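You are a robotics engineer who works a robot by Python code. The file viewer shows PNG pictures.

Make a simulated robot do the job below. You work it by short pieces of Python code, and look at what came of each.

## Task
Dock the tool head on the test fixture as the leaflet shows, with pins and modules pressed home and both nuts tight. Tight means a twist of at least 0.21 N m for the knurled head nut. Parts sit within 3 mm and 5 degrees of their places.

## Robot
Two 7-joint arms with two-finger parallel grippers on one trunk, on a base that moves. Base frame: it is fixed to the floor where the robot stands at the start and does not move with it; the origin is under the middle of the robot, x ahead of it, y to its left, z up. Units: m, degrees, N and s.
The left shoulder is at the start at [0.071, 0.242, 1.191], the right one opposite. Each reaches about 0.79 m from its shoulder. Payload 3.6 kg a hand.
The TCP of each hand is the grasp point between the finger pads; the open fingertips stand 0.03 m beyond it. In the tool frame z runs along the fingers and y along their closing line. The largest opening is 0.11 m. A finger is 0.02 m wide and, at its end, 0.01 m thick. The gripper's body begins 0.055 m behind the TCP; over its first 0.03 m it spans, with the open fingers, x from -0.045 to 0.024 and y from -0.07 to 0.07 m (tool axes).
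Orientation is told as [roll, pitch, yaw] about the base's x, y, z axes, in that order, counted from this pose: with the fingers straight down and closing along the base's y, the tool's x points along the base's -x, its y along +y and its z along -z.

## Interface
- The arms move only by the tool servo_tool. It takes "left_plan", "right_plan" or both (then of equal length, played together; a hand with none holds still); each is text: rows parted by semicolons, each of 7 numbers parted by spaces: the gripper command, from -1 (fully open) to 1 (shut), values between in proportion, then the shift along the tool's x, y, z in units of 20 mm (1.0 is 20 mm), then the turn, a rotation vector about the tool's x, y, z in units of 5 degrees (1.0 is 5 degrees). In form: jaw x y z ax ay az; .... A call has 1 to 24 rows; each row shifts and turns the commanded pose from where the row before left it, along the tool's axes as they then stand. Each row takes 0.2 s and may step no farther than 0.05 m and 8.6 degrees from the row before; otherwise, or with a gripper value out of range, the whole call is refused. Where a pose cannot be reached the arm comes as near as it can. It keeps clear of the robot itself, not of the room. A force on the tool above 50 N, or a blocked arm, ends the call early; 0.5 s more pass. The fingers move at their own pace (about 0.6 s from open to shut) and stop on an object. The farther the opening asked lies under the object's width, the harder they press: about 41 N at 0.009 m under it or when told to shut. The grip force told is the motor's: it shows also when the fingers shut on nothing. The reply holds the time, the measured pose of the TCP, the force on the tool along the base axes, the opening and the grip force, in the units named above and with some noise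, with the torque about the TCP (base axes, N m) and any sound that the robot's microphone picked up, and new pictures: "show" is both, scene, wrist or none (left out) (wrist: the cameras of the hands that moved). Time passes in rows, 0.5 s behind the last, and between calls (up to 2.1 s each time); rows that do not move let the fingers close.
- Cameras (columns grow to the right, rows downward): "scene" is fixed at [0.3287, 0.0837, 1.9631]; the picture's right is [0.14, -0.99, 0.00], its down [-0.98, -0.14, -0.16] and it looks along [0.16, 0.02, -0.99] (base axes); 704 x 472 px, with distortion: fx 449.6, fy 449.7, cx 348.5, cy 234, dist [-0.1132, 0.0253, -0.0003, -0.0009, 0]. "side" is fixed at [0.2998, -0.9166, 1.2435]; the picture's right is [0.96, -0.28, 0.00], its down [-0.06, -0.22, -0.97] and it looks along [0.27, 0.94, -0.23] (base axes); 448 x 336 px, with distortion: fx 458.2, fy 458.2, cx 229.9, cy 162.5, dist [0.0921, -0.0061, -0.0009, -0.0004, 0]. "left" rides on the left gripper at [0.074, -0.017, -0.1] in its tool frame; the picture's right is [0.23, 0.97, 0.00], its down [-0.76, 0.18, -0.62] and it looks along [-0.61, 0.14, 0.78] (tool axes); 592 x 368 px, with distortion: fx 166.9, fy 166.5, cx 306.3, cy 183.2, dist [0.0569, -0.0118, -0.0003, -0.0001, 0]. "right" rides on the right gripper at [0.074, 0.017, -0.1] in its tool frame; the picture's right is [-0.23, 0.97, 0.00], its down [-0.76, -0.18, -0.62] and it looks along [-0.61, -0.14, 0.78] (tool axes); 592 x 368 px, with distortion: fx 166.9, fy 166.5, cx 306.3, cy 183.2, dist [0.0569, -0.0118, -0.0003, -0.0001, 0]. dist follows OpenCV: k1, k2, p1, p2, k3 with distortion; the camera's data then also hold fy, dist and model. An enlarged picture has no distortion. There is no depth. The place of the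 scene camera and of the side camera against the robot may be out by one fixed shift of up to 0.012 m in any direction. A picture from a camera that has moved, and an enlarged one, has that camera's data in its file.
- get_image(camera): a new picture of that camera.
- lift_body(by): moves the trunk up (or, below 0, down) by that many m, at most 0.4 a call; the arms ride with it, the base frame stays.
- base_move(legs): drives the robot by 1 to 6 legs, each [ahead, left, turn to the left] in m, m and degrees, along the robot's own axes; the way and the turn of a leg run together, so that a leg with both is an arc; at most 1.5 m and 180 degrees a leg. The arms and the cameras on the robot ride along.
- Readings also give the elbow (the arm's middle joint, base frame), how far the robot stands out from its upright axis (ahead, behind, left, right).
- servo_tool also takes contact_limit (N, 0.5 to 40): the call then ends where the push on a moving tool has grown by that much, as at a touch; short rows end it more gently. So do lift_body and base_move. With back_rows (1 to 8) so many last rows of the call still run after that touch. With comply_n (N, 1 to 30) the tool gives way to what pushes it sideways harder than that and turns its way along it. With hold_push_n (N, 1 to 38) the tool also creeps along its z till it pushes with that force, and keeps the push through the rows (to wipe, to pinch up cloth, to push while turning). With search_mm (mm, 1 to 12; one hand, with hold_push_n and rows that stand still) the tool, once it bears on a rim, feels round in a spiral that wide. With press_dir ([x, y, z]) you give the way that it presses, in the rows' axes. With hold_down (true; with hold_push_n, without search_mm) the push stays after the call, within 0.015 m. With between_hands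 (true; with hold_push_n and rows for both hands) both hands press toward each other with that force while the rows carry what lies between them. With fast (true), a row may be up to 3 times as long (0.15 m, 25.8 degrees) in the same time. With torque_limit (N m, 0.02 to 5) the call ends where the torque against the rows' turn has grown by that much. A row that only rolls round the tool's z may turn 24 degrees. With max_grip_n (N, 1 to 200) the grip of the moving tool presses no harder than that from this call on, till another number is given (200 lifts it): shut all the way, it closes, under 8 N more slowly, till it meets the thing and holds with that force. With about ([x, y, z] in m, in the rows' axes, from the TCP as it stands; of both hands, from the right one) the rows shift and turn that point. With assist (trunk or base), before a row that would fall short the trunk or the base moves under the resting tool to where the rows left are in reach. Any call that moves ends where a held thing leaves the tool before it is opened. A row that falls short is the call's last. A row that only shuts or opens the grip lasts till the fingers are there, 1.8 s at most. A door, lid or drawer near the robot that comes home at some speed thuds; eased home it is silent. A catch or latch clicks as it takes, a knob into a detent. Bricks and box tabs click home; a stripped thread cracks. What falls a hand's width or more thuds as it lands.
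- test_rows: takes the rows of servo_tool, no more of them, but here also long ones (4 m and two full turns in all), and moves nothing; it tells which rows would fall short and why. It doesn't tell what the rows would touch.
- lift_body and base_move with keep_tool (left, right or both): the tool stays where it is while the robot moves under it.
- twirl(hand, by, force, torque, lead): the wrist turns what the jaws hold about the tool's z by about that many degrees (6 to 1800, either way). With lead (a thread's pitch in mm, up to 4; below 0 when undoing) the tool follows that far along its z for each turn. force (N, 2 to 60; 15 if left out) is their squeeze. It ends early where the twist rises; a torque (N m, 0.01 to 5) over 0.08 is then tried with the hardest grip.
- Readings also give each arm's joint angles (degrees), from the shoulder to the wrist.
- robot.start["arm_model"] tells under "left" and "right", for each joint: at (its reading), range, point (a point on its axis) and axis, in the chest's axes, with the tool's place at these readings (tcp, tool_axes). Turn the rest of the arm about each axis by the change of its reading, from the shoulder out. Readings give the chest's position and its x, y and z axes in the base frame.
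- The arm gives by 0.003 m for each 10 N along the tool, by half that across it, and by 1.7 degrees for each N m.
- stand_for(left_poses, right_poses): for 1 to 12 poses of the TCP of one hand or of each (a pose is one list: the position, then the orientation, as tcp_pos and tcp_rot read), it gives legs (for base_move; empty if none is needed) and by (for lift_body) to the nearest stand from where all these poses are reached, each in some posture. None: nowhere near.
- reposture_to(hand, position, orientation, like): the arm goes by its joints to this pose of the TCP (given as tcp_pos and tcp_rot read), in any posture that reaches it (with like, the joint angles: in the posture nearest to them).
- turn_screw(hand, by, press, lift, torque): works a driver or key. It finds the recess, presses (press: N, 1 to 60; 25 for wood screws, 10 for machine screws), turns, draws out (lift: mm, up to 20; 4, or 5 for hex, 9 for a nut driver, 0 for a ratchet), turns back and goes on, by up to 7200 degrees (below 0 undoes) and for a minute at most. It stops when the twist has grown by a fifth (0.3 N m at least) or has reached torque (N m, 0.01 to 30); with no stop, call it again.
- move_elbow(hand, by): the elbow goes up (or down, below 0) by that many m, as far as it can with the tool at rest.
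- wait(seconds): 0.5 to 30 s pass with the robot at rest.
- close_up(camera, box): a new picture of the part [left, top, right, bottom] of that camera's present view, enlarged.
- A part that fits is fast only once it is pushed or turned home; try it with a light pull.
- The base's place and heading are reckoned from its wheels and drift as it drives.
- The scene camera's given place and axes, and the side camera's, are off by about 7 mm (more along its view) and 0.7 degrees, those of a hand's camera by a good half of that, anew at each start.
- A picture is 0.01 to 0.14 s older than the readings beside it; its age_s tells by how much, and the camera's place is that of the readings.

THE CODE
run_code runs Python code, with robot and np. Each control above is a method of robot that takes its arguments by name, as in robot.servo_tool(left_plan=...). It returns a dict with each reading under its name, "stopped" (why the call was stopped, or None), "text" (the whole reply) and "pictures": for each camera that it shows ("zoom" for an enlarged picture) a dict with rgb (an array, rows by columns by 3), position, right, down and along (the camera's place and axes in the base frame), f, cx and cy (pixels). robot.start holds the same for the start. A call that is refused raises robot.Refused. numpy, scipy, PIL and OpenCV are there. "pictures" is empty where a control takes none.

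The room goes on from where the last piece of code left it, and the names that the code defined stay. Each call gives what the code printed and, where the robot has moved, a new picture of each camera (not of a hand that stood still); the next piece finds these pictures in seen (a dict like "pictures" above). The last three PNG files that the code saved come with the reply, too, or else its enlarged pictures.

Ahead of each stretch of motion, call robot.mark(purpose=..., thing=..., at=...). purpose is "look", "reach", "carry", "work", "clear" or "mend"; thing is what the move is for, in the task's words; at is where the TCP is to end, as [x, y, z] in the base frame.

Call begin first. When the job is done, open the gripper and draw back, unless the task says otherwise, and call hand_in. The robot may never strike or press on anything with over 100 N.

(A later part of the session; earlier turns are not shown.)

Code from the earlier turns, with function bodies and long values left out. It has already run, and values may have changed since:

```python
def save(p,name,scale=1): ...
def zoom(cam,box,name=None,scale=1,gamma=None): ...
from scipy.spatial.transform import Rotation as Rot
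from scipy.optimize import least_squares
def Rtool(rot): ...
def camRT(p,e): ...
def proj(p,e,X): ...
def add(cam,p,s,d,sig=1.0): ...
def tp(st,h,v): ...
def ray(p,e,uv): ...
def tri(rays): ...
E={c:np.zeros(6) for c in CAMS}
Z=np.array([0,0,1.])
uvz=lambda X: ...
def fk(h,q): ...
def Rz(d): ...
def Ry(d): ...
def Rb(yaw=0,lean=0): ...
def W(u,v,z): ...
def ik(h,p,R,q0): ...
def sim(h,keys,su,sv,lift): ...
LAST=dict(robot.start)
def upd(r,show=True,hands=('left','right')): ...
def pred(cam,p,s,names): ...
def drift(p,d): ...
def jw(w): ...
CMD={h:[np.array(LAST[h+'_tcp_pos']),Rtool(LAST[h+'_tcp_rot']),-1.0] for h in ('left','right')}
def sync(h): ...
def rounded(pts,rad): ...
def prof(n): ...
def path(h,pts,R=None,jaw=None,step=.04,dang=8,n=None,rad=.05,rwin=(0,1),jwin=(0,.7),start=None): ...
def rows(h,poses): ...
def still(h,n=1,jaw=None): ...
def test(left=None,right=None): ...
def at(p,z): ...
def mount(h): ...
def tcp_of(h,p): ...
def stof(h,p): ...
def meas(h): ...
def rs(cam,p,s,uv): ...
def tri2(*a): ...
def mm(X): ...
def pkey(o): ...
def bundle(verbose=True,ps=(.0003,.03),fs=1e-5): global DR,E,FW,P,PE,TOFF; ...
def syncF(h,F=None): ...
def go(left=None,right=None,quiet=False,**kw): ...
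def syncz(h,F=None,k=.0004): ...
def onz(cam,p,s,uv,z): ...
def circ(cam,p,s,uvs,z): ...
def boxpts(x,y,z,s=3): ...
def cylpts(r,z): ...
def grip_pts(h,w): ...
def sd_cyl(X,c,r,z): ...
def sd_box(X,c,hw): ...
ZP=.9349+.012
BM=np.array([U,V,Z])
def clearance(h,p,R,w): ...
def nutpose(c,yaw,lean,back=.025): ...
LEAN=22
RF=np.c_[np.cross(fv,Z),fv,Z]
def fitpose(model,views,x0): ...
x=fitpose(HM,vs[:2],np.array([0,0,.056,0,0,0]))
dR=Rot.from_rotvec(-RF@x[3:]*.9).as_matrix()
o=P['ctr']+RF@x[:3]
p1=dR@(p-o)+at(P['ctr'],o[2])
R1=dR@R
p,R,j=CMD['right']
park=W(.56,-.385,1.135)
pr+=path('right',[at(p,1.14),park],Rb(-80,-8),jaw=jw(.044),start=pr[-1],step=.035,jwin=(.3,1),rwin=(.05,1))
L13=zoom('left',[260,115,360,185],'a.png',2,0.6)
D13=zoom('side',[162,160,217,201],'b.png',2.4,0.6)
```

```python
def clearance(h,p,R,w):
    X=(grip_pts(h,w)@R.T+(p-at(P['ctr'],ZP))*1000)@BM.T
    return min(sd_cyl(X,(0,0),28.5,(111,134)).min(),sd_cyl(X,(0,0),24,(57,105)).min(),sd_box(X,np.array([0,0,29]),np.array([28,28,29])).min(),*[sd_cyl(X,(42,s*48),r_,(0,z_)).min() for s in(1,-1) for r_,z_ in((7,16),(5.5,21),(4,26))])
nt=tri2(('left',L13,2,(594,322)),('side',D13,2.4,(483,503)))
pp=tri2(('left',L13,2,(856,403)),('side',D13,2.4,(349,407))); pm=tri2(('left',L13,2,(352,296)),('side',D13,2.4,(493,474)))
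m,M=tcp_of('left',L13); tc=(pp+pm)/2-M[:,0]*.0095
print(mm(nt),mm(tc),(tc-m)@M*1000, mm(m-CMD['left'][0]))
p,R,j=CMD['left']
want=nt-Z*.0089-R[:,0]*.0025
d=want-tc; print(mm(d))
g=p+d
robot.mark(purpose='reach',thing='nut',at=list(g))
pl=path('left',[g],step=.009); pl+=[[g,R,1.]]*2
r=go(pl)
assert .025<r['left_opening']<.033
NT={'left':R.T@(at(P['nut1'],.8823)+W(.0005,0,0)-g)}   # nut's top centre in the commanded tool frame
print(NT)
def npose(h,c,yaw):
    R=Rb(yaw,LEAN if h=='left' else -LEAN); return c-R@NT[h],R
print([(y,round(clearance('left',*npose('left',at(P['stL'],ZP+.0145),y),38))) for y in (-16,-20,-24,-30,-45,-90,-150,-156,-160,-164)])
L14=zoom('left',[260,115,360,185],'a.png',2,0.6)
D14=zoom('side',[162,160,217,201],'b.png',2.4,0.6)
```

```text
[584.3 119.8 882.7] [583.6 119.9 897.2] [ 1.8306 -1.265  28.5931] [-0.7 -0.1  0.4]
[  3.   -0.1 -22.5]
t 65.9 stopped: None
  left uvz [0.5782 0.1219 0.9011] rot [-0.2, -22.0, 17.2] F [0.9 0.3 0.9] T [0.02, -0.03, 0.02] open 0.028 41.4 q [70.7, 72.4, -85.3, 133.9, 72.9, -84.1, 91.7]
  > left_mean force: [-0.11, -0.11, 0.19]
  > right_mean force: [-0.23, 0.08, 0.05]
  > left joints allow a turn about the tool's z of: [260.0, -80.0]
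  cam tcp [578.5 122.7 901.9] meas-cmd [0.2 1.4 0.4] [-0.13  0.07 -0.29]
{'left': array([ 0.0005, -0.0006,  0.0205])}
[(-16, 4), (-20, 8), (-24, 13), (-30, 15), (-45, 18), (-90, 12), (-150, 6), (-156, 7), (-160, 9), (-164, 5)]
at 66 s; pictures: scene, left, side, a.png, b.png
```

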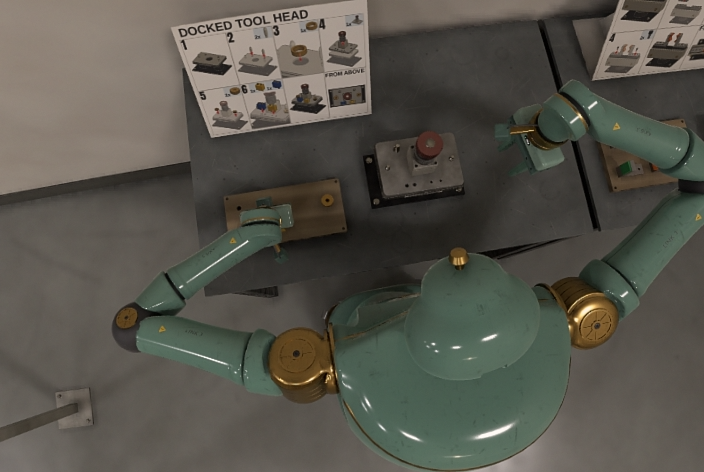

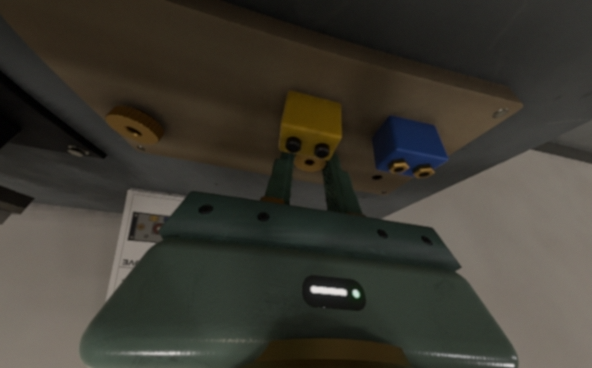

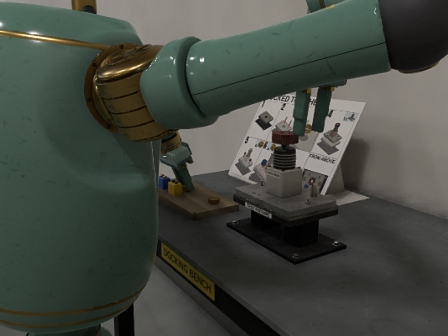

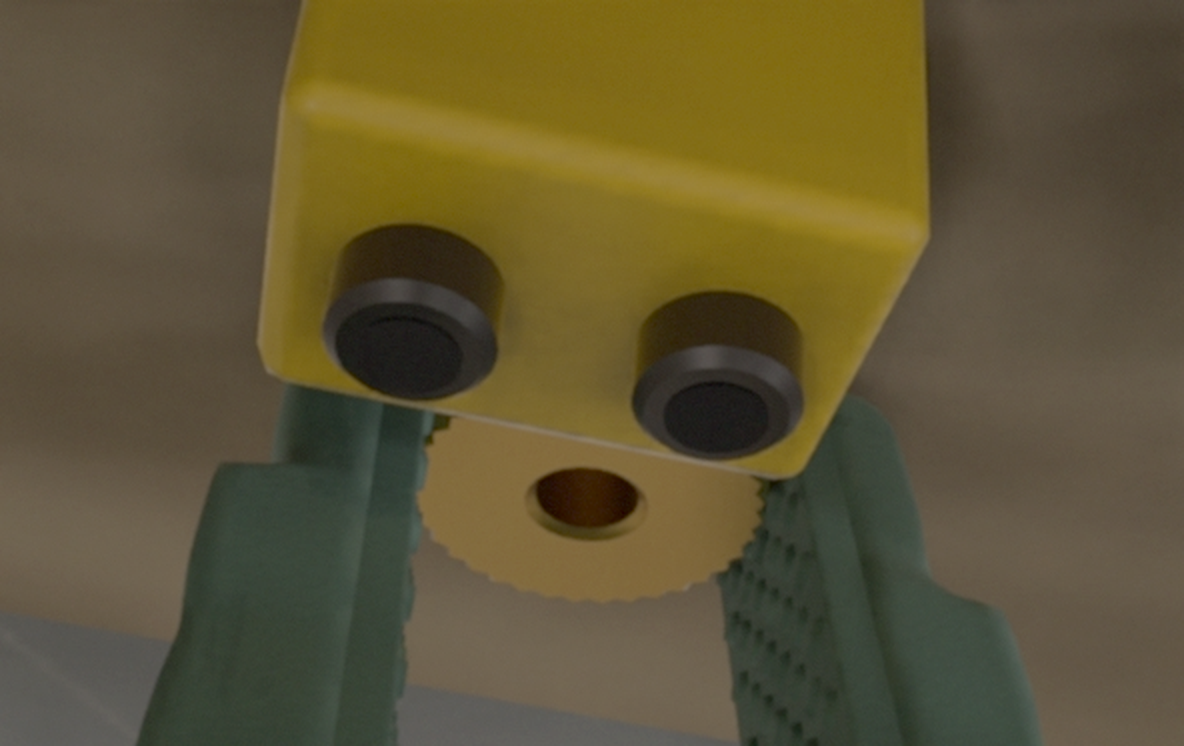

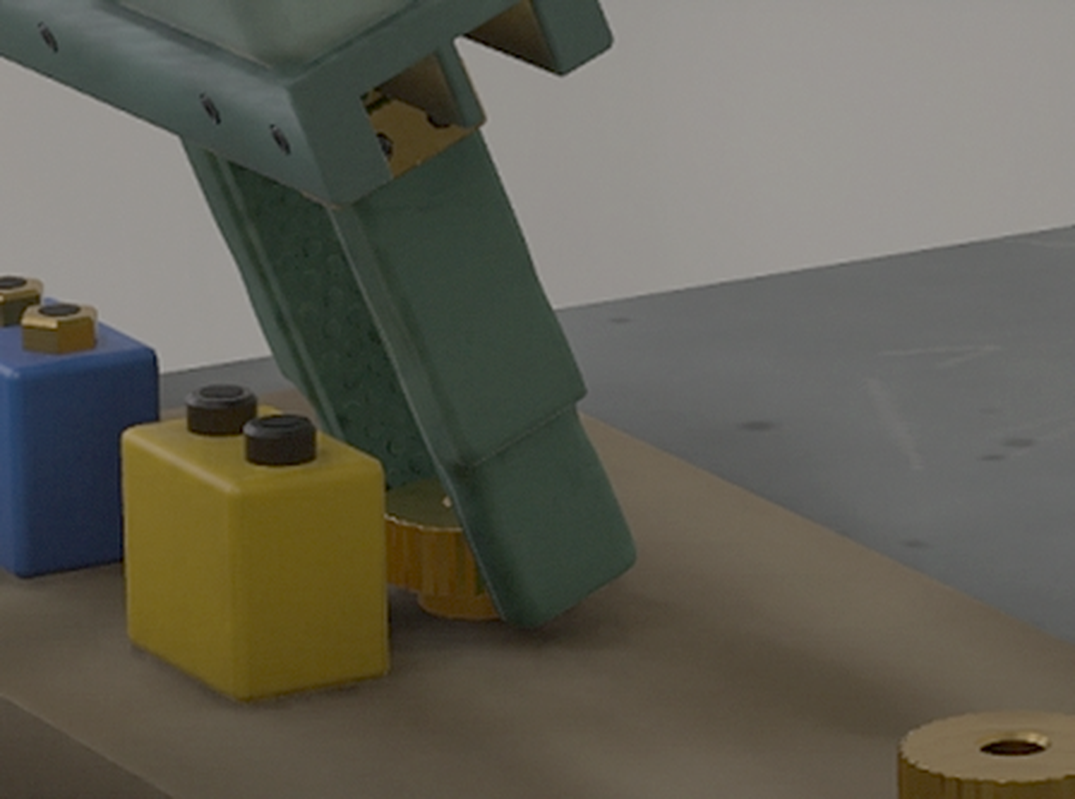

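```python
Y0,Y1=-24,-156
t,Rt=npose('left',at(P['stL'],.961+.0145+.009),Y0)
robot.mark(purpose='carry',thing='nut',at=list(t-Z*.011))
p0=CMD['left'][0]
pl=path('left',[at(p0,1.0),W(.61,-.1,1.03),at(t,1.03),t],Rt,step=.036,rad=.045,rwin=(.2,.75))
print(len(pl),min(clearance('left',p,R,30) for p,R,_ in pl)); test(pl)
r=go(pl+[pl[-1]])
L15=zoom('left',[260,115,360,185],'a.png',2,0.6)
D15=zoom('side',[240,162,290,199],'b.png',2.4,0.6)
pred('left',L15,2,['stL']); pred('side',D15,2.4,['stL'])
```

```text
13 8.014868594551835
every row is in reach
t 69.1 stopped: None
  left uvz [ 0.6179 -0.1618  1.0039] rot [-0.2, -22.0, -6.8] F [ 0.6 -0.1 -0.5] T [-0.04, 0.01, 0.02] open 0.028 40.5 q [91.1, 20.7, -84.6, 115.7, 98.2, -106.0, 103.0]
  > left joints allow a turn about the tool's z of: [280.0, -70.0]
  cam tcp [ 619.9 -161.6 1004.5] meas-cmd [-0.2  0.4  0.8] [-0.25 -0.05 -0.28]
{'stL': (606, 297)}
{'stL': (476, 375)}
at 69 s; pictures: scene, left, side, a.png, b.png
```

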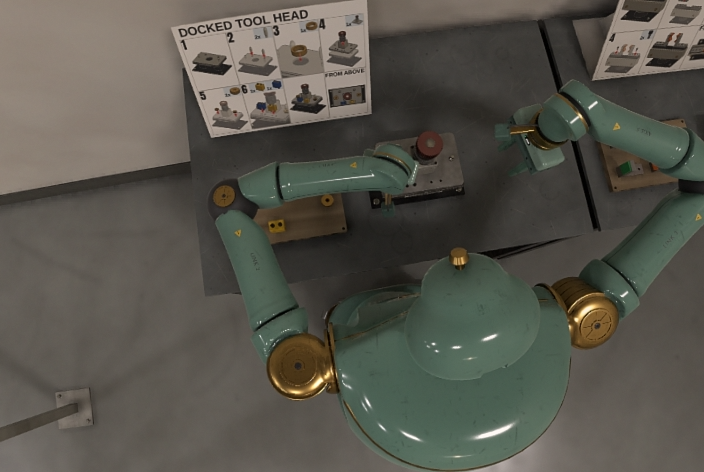

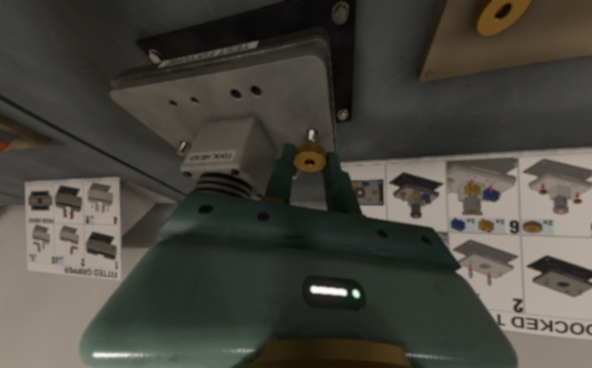

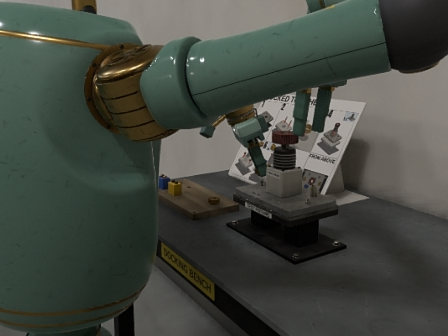

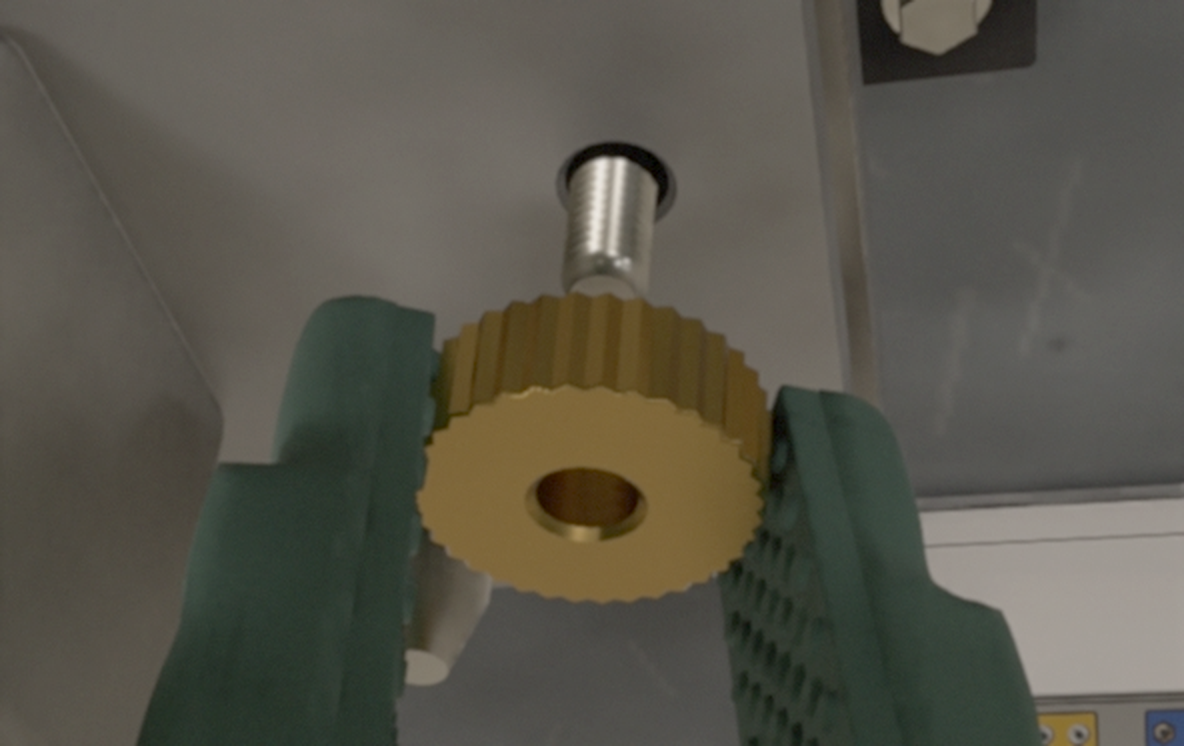

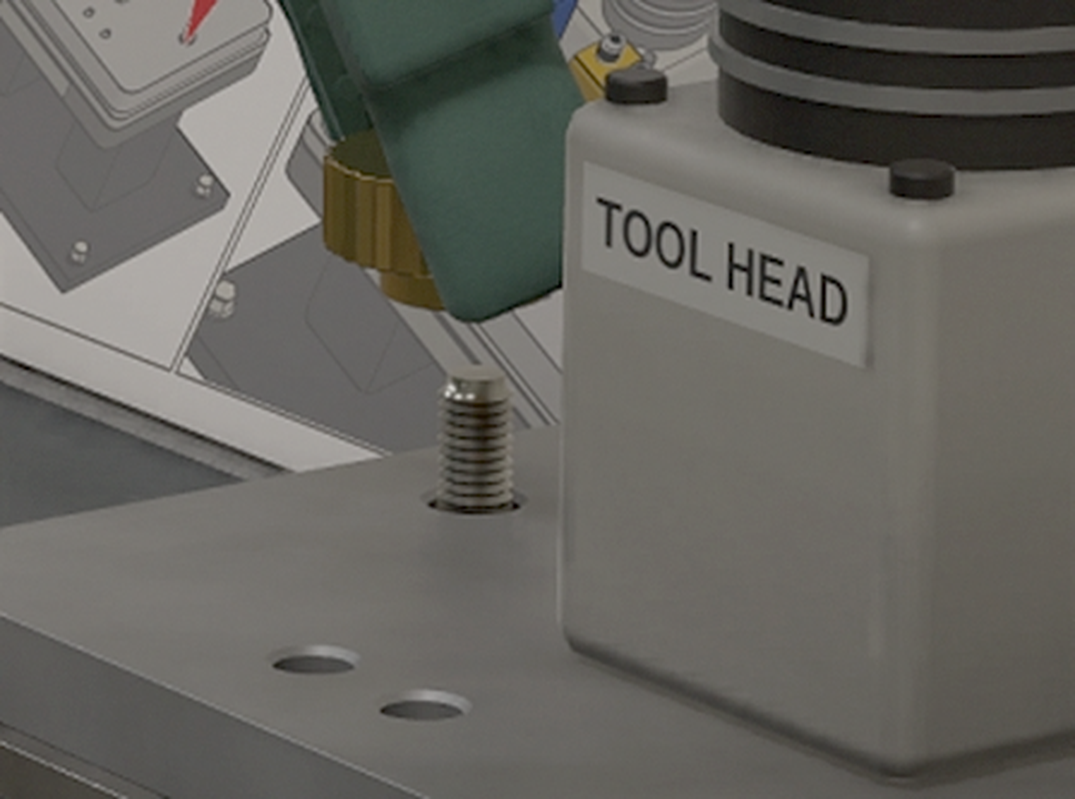

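```python
def px(cam,p,s,X): return (proj(p,E[cam],X)+.5)*s-.5
def ringpts(c,r,n=72): a=np.linspace(0,2*np.pi,n); return c+r*np.c_[np.cos(a),np.sin(a),0*a]
sd=tri2(('left',L15,2,(604,303)),('side',D15,2.4,(476,372)))
def f(c):
    return np.r_[(px('left',L15,2,c)-(587,503)),px('side',D15,2.4,ringpts(c-Z*.005,.015))[:,0].min()-323,px('side',D15,2.4,ringpts(c-Z*.013,.009))[:,0].min()-380]
s=least_squares(f,sd+Z*.023,x_scale=.01); nt=s.x
print(s.fun,mm(sd),mm(nt),mm(sd-nt),px('side',D15,2.4,nt))
m,M=tcp_of('left',L15); print((nt-m)@M*1000)
```

```text
[-0.0021  0.0003  0.4182 -0.4201] [ 626.5 -165.6  961.5] [ 625.2 -165.   985. ] [  1.3  -0.6 -23.5] [467.2912 155.311 ]
[ 1.5719 -0.9073 20.4402]
at 69 s; pictures: none, as the robot has not moved
```

```python
NT['left']=np.array([.0002,0,.021])
p,R,j=CMD['left']
c=p+R@NT['left']+(sd-nt)*[1,1,0]
robot.mark(purpose='work',thing='nut',at=list(p-Z*.023))
pl=[[*npose('left',c-Z*dz,Y0),1.] for dz in (.003,.006,.0085,.0105,.012,.0135,.0135,.0135)]
r=go(pl,contact_limit=12)
D16=zoom('side',[240,162,290,199],'b.png',2.4,0.6)
```

```text
t 70.9 stopped: None
  left uvz [ 0.6215 -0.163   0.9911] rot [-0.1, -22.0, -6.8] F [ 0.5  0.2 -1.6] T [-0.03, 0.02, 0.0] open 0.028 42.0 q [89.5, 20.4, -85.4, 115.3, 95.8, -105.2, 102.6]
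  > left_mean force: [0.56, 1.3, -0.46]
  > right_mean force: [0.54, -0.08, -0.24]
  > left joints allow a turn about the tool's z of: [280.0, -70.0]
  cam tcp [ 619.8 -162.3  991.2] meas-cmd [-1.7  0.3  1. ] [-0.09 -0.12 -0.19]
at 71 s; pictures: scene, left, side, b.png
```

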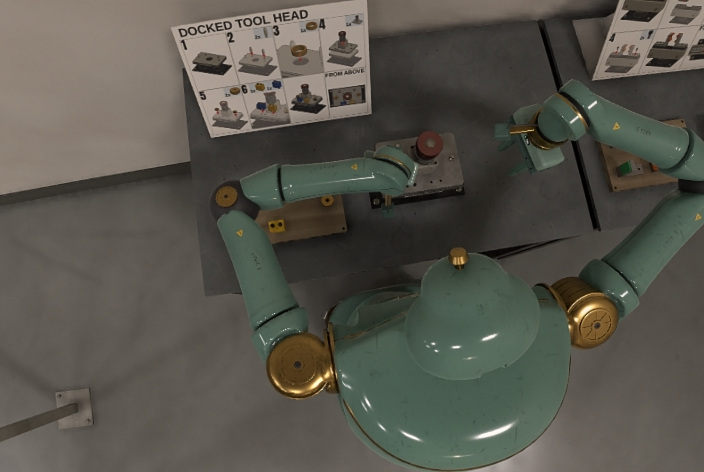

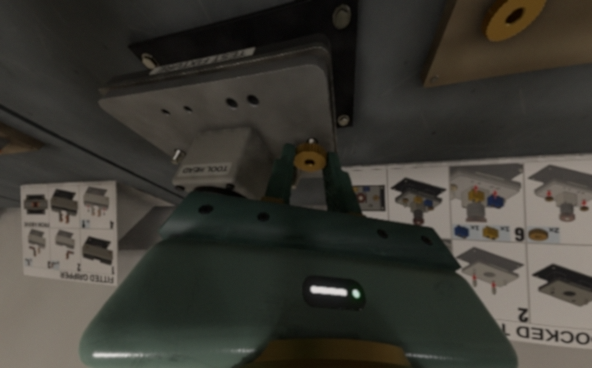

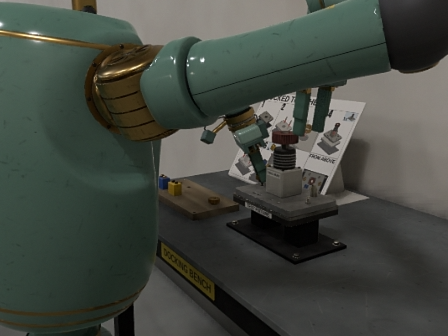

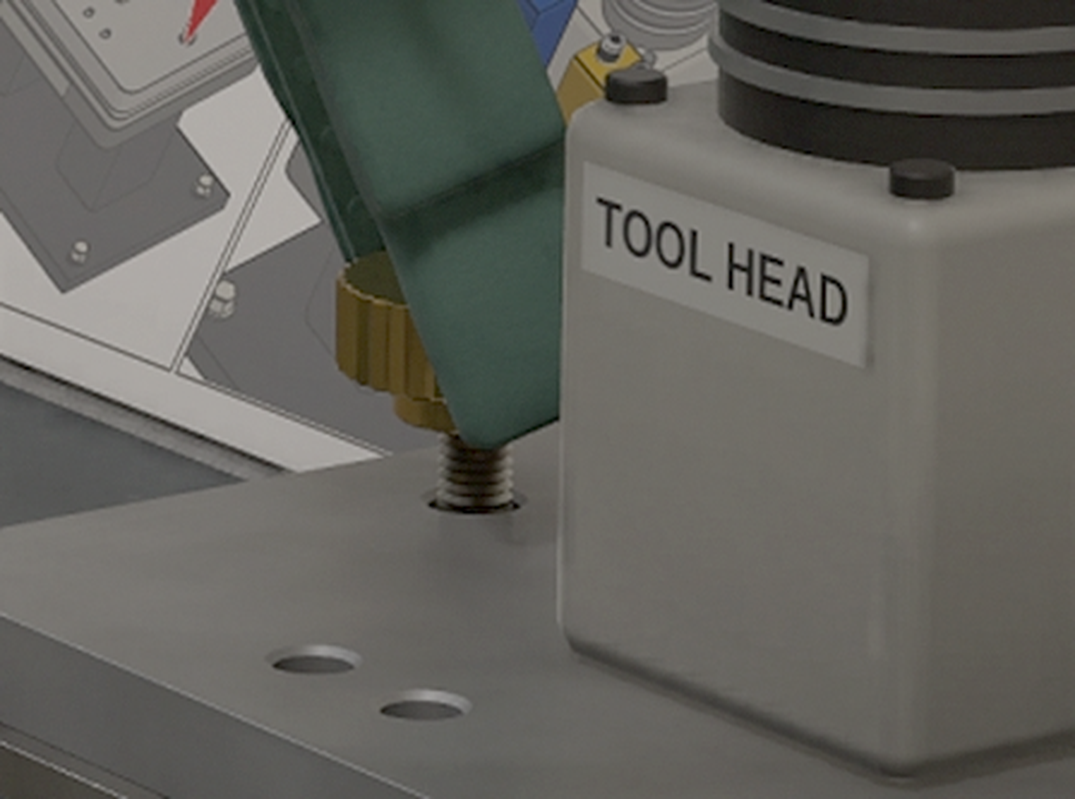

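```python
pl=[[*npose('left',c-Z*dz,Y0),1.] for dz in np.arange(.0147,.0245,.0012)]
r=go(pl,contact_limit=3)
D16=zoom('side',[240,162,290,199],'b.png',2.4,0.6)
```

```text
t 72.5 stopped: stopped in row 5 (left hand): the force on the tool changed by as much as was asked; the commanded pose now lies on the row's line, as far along as the tool got
  left uvz [ 0.6205 -0.1626  0.9871] rot [-0.1, -22.0, -6.8] F [ 1.5 -0.4 -1.2] T [0.04, 0.02, -0.01] open 0.028 41.1 q [88.8, 20.6, -85.7, 115.2, 95.0, -104.9, 102.3]
  > left joints allow a turn about the tool's z of: [270.0, -70.0]
  > stopped in row 5 (left hand): the force on the tool changed by as much as was asked; the commanded pose now lies on the row's line, as far along as the tool got
  cam tcp [ 619.9 -161.6  986. ] meas-cmd [-1.5  1.   6.6] [-0.07 -0.05 -0.26]
at 72 s; pictures: scene, left, side, b.png
```

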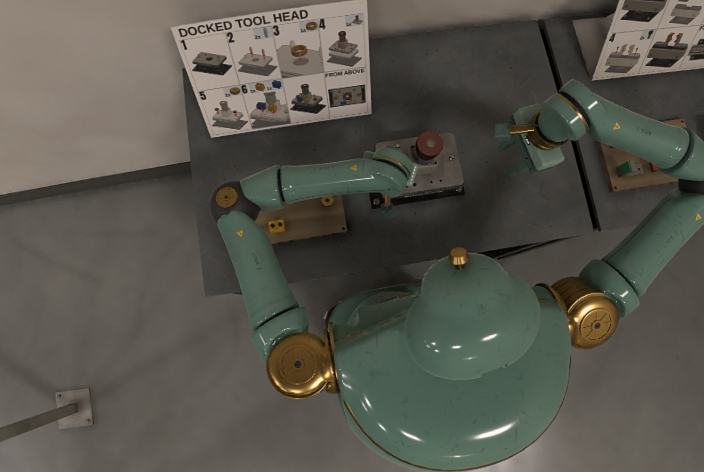

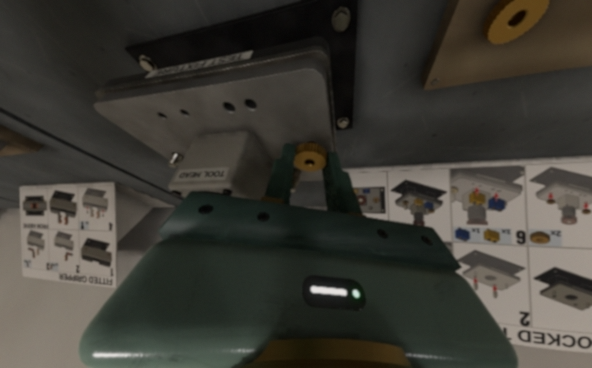

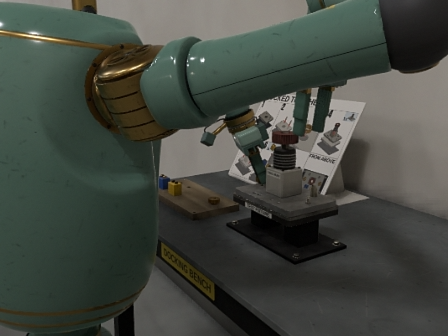

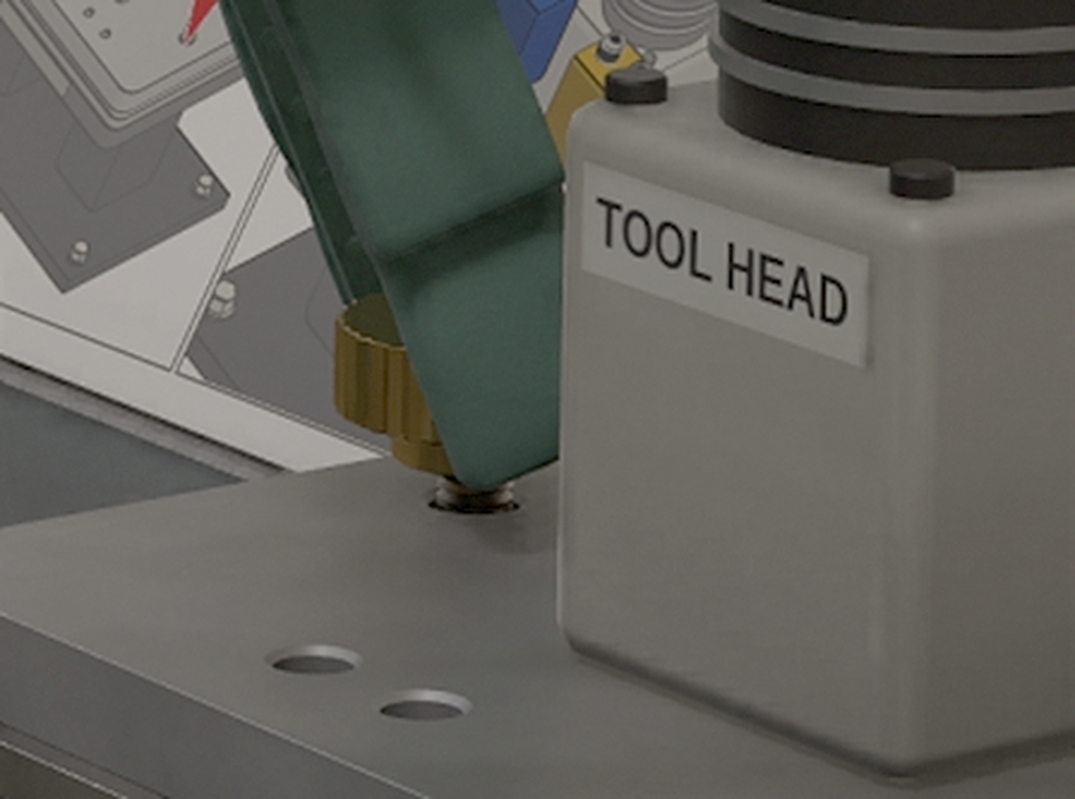

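```python
p,R,j=CMD['left']
AX={'left':p+R@NT['left']}
PITCH=.00125
def arc(h,c,y0,y1,jaw,n,dz0=0,dz1=0,ease=False):
    ts=prof(n) if ease else np.arange(1,n+1)/n
    return [[*npose(h,c+Z*(dz0+(dz1-dz0)*t),y0+(y1-y0)*t),jaw] for t in ts]
adv=PITCH*(Y0-Y1)/360
pl=[[*npose('left',AX['left']-Z*.0015,Y0),1.]]+arc('left',AX['left'],Y0,Y1,1.,16,-.0015,-.0015-adv)
pl+=[pl[-1]]*2
test(pl)
r=go(pl,torque_limit=.2)
L17=zoom('left',[260,115,360,185],'a.png',2,0.6)
D17=zoom('side',[240,162,290,199],'b.png',2.4,0.6)
```

```text
every row is in reach
t 76.3 stopped: None
  left uvz [ 0.6339 -0.1627  0.9866] rot [-0.1, -22.4, -139.1] F [-0.3  1.3  4.7] T [0.12, 0.18, 0.0] open 0.028 40.1 q [82.7, 11.4, -72.2, 79.5, 139.8, -126.7, -43.5]
  > left_mean force: [-1.25, 1.87, 2.99]
  > right_mean force: [0.27, 0.23, 0.03]
  > left joints allow a turn about the tool's z of: [150.0, -250.0]
  cam tcp [ 633.3 -162.2  987.2] meas-cmd [-2.1  0.3  2.1] [-0.13  0.22 -0.44]
at 76 s; pictures: scene, left, side, a.png, b.png
```

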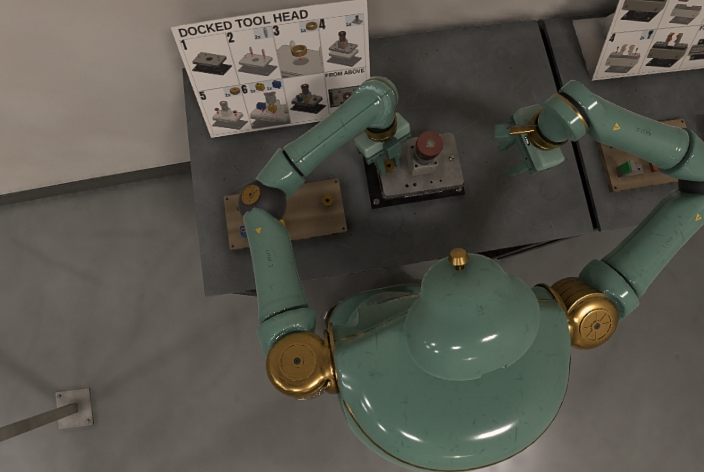

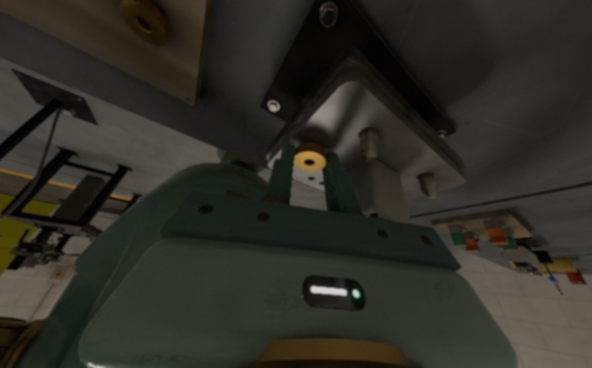

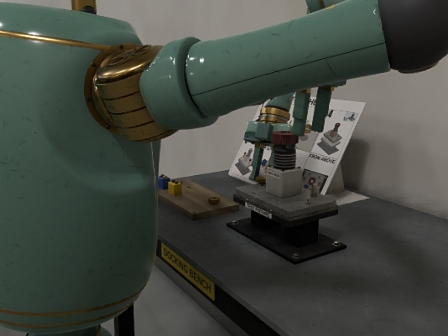

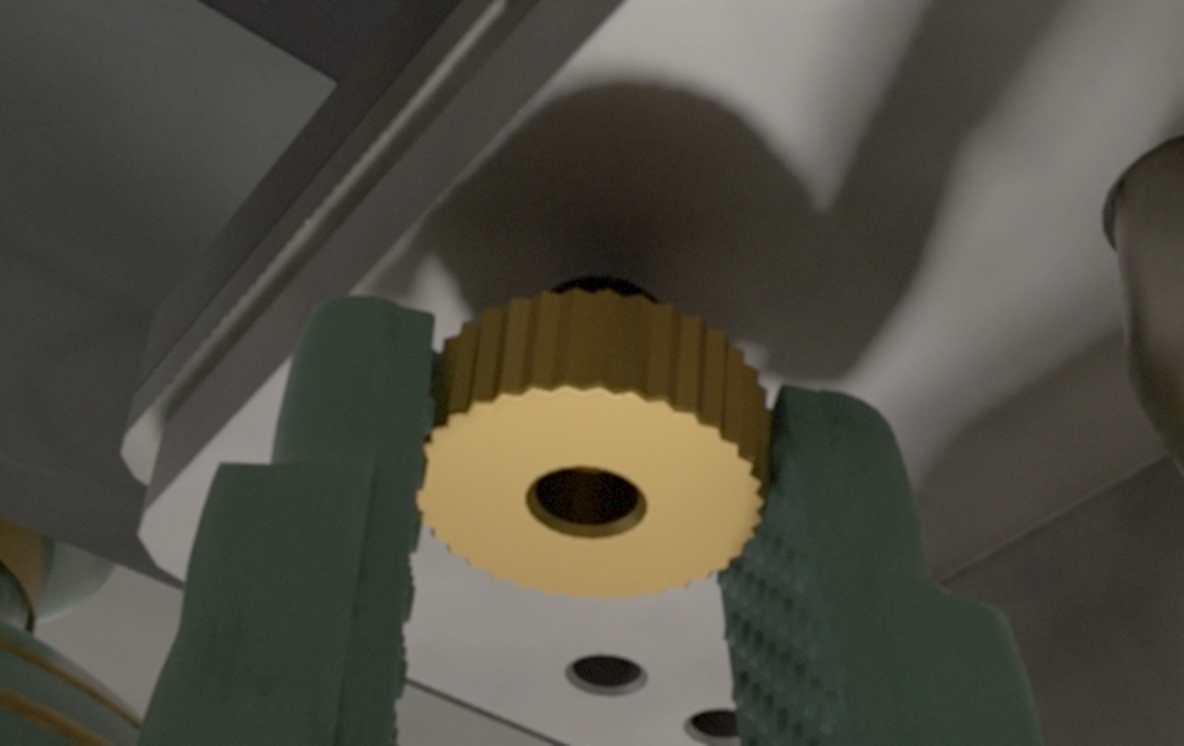

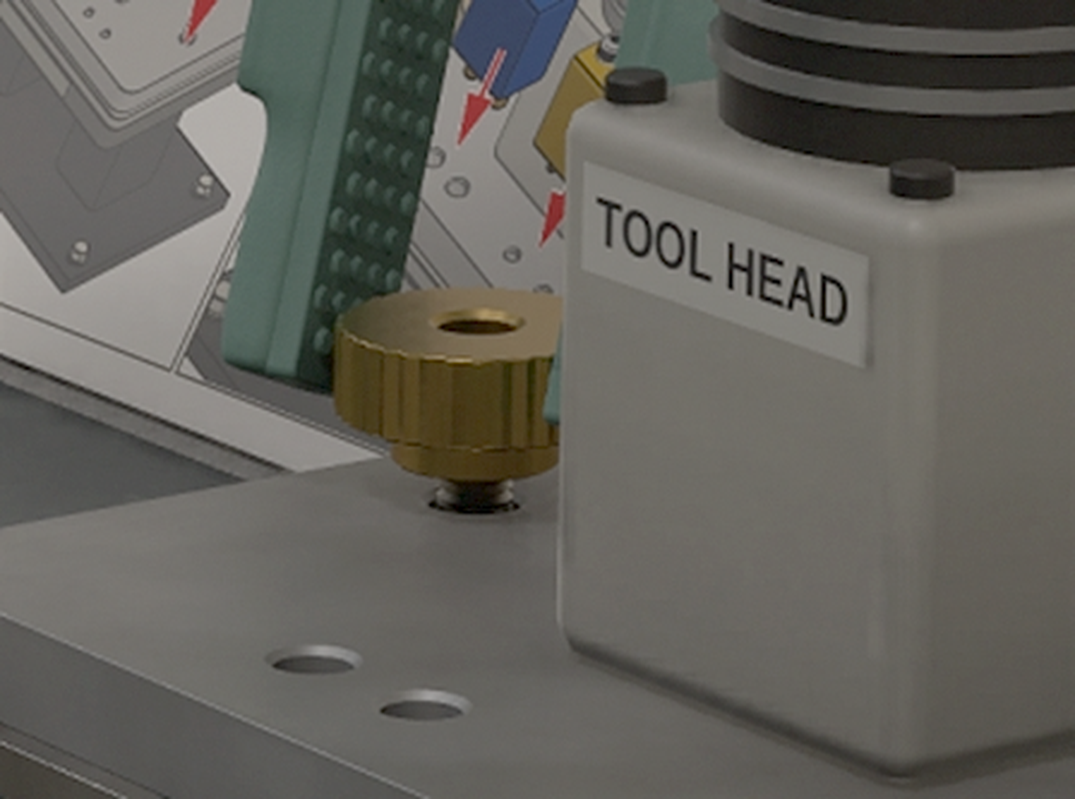

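```python
def nutlow(z,cols=(455,495),s=2.4,rows_=(380,560)):
    a=z['rgb'].astype(float); c=a[int(rows_[0]/s):int(rows_[1]/s),int(cols[0]/s):int(cols[1]/s)].mean(1)
    m=c[:,0]-c[:,2]; thr=.5*np.percentile(m,85)
    i=np.nonzero(m>thr)[0].max(); return (int(rows_[0]/s)+i+(m[i]-thr)/(m[i]-m[i+1]))*s
print(nutlow(D17),nutlow(D17,(350,370)),nutlow(D16,(350,370)))
PUSH=.001
AX['left']=AX['left']-Z*adv*.5
def back(h,y1=None,y0=None,push=PUSH):
    y1=Y1 if y1 is None else y1; y0=Y0 if y0 is None else y0
    c=AX[h]; o=jw(.038)
    pl=[[*npose(h,c,y1),o]]*2+arc(h,c,y1,y0,o,max(2,int(np.ceil(abs(y1-y0)/14.7))),ease=True)+[[*npose(h,c,y0),o]]+[[*npose(h,c,y0),jw(.018)]]
    return go(**{h:pl},fast=True,quiet=True,show='none')
def stroke(h,y0=None,y1=None,push=PUSH,tl=.15):
    y1=Y1 if y1 is None else y1; y0=Y0 if y0 is None else y0
    a=PITCH*(y0-y1)/360
    pl=arc(h,AX[h],y0,y1,jw(.018),16,-push,-push-a)
    r=go(**{h:pl},torque_limit=tl,quiet=True)
    if not r['stopped']: AX[h]=AX[h]-Z*a
    return r
def brief(h,r): print(r['time'],r['stopped'],mm(np.array(r[h+'_tcp_pos'])),r[h+'_tcp_rot'],'F',uvz(np.array(r[h+'_contact_force'])).round(1),'T',r[h+'_torque'],r[h+'_opening'],r[h+'_grasp_force'],[l for l in r['text'].split('\n') if l.startswith('heard') or 'short' in l])
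for i in range(2):
    r=back('left'); brief('left',r)
    if r['stopped']: break
    r=stroke('left'); brief('left',r)
    D17=zoom('side',[240,162,290,199],'b.png',2.4,0.6); print(nutlow(D17),nutlow(D17,(350,370)))
    if r['stopped']: break
```

```text
479.8253658536585 429.7557446808511 425.59404255319146
79.4 None [ 620.7 -163.2  987. ] [0.0, -22.3, -7.0] F [2.2 3.1 0.7] T [-0.02, -0.06, -0.03] 0.028 40.2 []
83.0 None [ 633.5 -163.9  984.7] [0.0, -22.5, -139.0] F [-0.7  4.1  3.9] T [0.12, 0.25, -0.01] 0.0281 40.4 []
484.91099999999994 434.34893617021277
87.0 None [ 620.1 -162.9  985.2] [0.3, -22.3, -6.8] F [ 0.8  3.  -0.4] T [0.09, -0.02, 0.02] 0.0281 40.9 []
90.6 None [ 632.  -162.6  984.4] [-0.1, -22.4, -139.2] F [-3.5  5.1  3.3] T [0.12, 0.15, 0.0] 0.0281 40.9 []
490.2594117647059 439.3094117647058
at 91 s; pictures: scene, side, b.png
```

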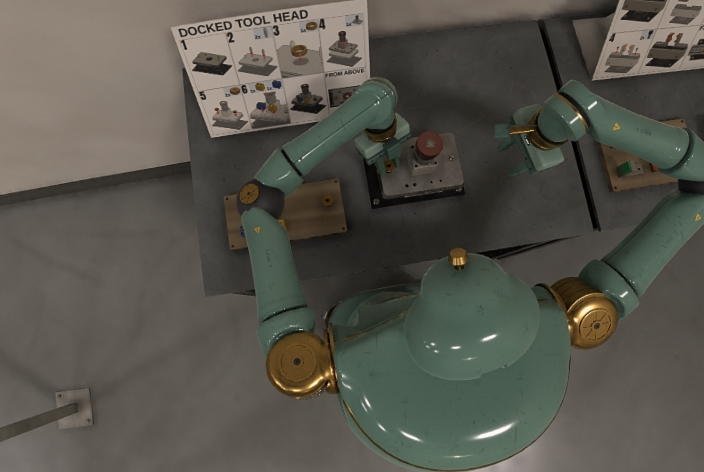

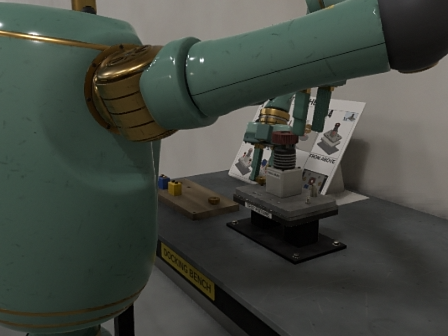

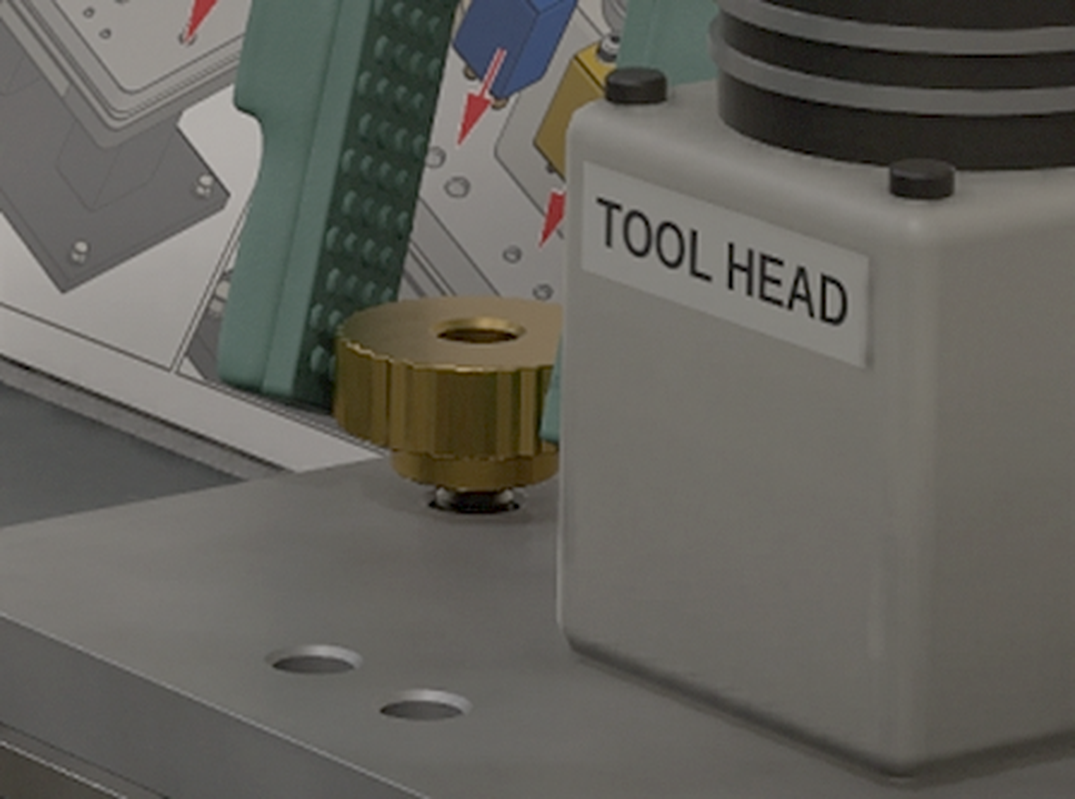

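```python
PITCH=.0015
AX['left']=AX['left']+W(-.0002,.0006,.0012)
for i in range(5):
    r=back('left'); brief('left',r)
    if r['stopped']: break
    r=stroke('left',push=.0003); brief('left',r)
    D17=zoom('side',[240,162,290,199],'b.png',2.4,0.6); print(nutlow(D17),nutlow(D17,(350,370)))
    if r['stopped']: break
```

```text
93.4 None [ 620.2 -162.   985. ] [0.4, -22.2, -6.6] F [ 1.4  4.3 -0.6] T [0.09, -0.02, 0.06] 0.0279 41.2 []
97.1 None [ 632.  -162.9  985.2] [0.0, -22.0, -139.0] F [-1.   6.3  3.9] T [0.05, 0.23, 0.0] 0.0281 41.2 []
493.0163855421687 443.0945454545454
101.0 None [ 621.3 -163.3  983.3] [0.1, -22.2, -6.8] F [ 1.2  3.4 -0.1] T [0.08, -0.01, -0.01] 0.0283 41.4 []
104.8 None [ 632.7 -163.2  982.5] [-0.3, -22.2, -139.0] F [-3.1  7.6  1.2] T [0.07, 0.23, -0.1] 0.0283 41.3 []
497.19999999999993 446.4763636363636
108.5 None [ 621.3 -163.4  982.2] [0.3, -22.3, -6.7] F [3.2 2.5 1.7] T [0.16, -0.1, 0.01] 0.0283 41.5 []
112.2 None [ 631.4 -163.   982.1] [-0.1, -22.0, -138.9] F [-4.7  6.9  2.5] T [0.15, 0.29, -0.01] 0.0283 41.5 []
501.0550318471337 451.023
116.0 None [ 621.8 -163.7  982. ] [0.1, -22.2, -6.7] F [3.2 6.  0.6] T [0.18, -0.06, 0.04] 0.0283 41.3 []
119.6 None [ 632.5 -163.9  981.4] [-0.2, -22.0, -138.4] F [-5.9  8.7  2.3] T [0.21, 0.12, -0.03] 0.0283 41.5 []
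505.58181818181816 454.7142857142857
123.5 None [ 622.  -163.9  981.4] [0.3, -22.4, -6.5] F [ 4.6  4.6 -0.3] T [0.11, -0.05, 0.04] 0.0282 41.1 []
127.1 None [ 631.1 -163.4  981.7] [-0.2, -22.1, -138.8] F [-10.5  10.1   2.1] T [0.03, 0.25, -0.01] 0.0282 41.1 []
510.06837988826817 460.9846153846153
at 127 s; pictures: scene, left, side, b.png
```

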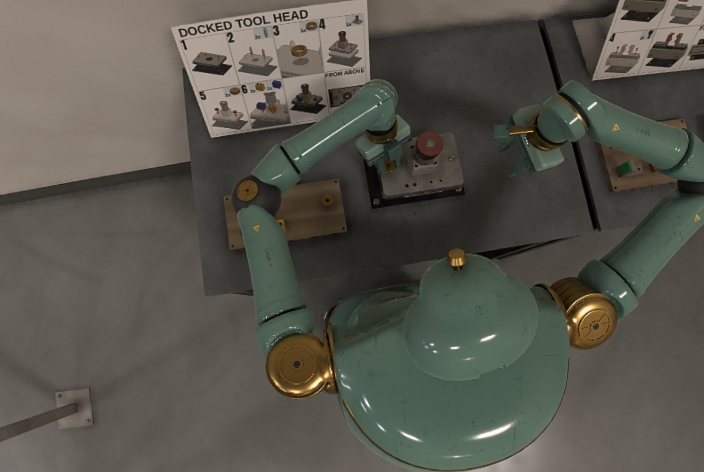

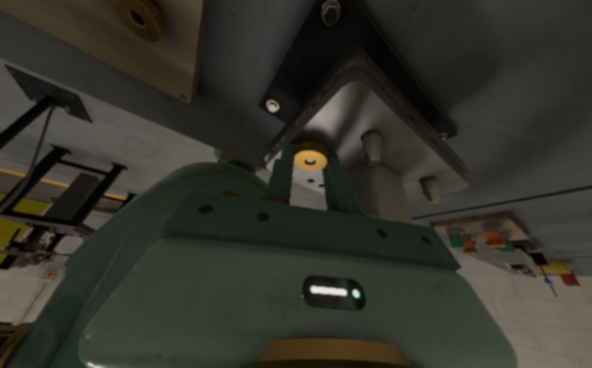

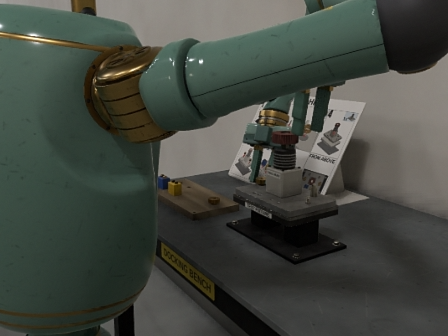

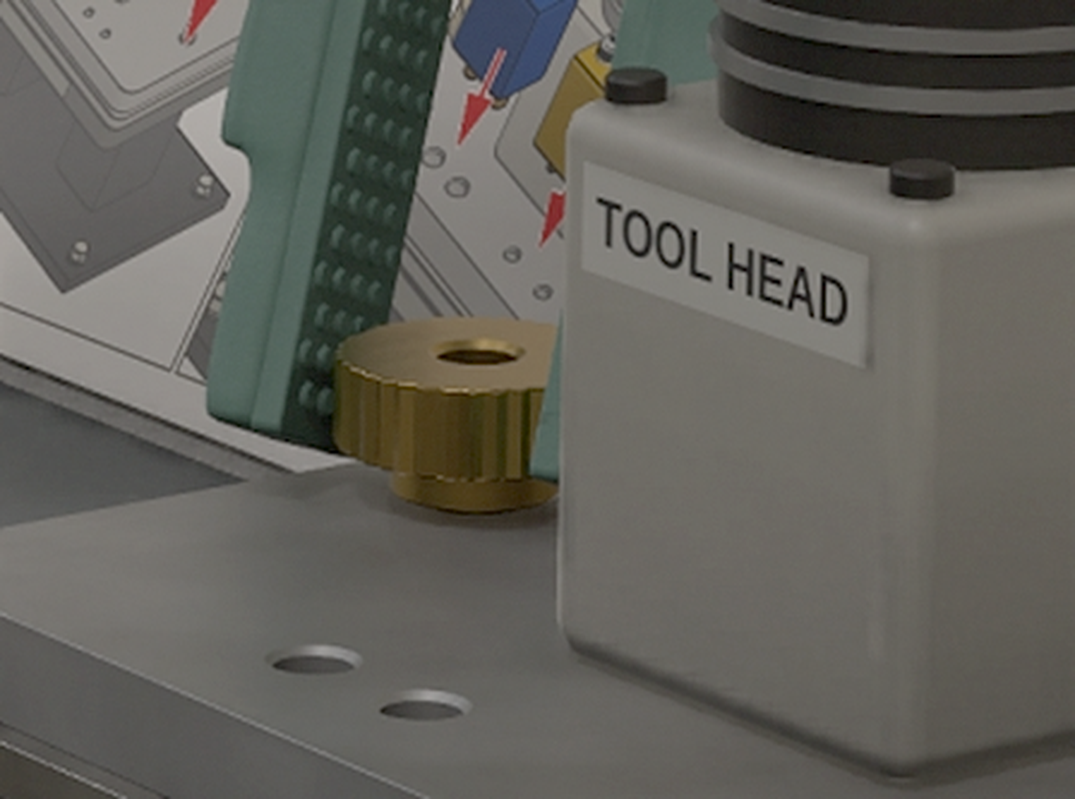

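```python
L18=zoom('left',[260,115,360,185],'a.png',2,0.6)
m,M=tcp_of('left',L18)
print(mm(m),mm(CMD['left'][0]),mm(m-CMD['left'][0]),np.degrees(Rot.from_matrix(M@CMD['left'][1].T).as_rotvec()).round(2),mm(AX['left']))
print(LAST['text'])
```

```text
[ 630.3 -163.1  981.2] [ 635.3 -161.9  984. ] [-5.  -1.2 -2.9] [ 0.03  0.31 -0.32] [ 628.3 -165.1  964.8]
time: 127.1
left_tcp_pos: [0.6511, 0.0322, 0.9817]
left_tcp_rot: [-0.2, -22.1, -138.8]
left_contact_force: [-13.0, 6.5, 2.1]
left_torque: [0.03, 0.25, -0.01]
left_opening: 0.0282
left_grasp_force: 41.1
left_joint angles: [88.1, 12.5, -80.9, 80.0, 140.3, -116.8, -49.5]
left_elbow: [0.4962, 0.272, 1.1369]
right_tcp_pos: [0.6464, -0.2007, 1.1355]
right_tcp_rot: [0.1, 7.9, -62.8]
right_contact_force: [-0.1, -0.3, -0.5]
right_torque: [-0.02, 0.01, -0.01]
right_opening: 0.0432
right_grasp_force: 0.1
right_joint angles: [122.8, 57.9, -91.3, 122.4, -101.0, 113.0, -70.0]
right_elbow: [0.6012, -0.4999, 1.2646]
left joints allow a turn about the tool's z of: [150.0, -250.0]
trunk travel left (down, up): [-0.305, 0.458]
robot x, y, heading: [0.2203, -0.1106, 17.9]
stands out: [0.577, 0.313, 0.349, 0.552]
chest position: [0.2673, -0.0932, 1.1906]
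chest axes: [[0.9426, 0.3015, -0.1433], [-0.3048, 0.9524, -0.0009], [0.1362, 0.0445, 0.9897]]
at 127 s; pictures: a.png
```

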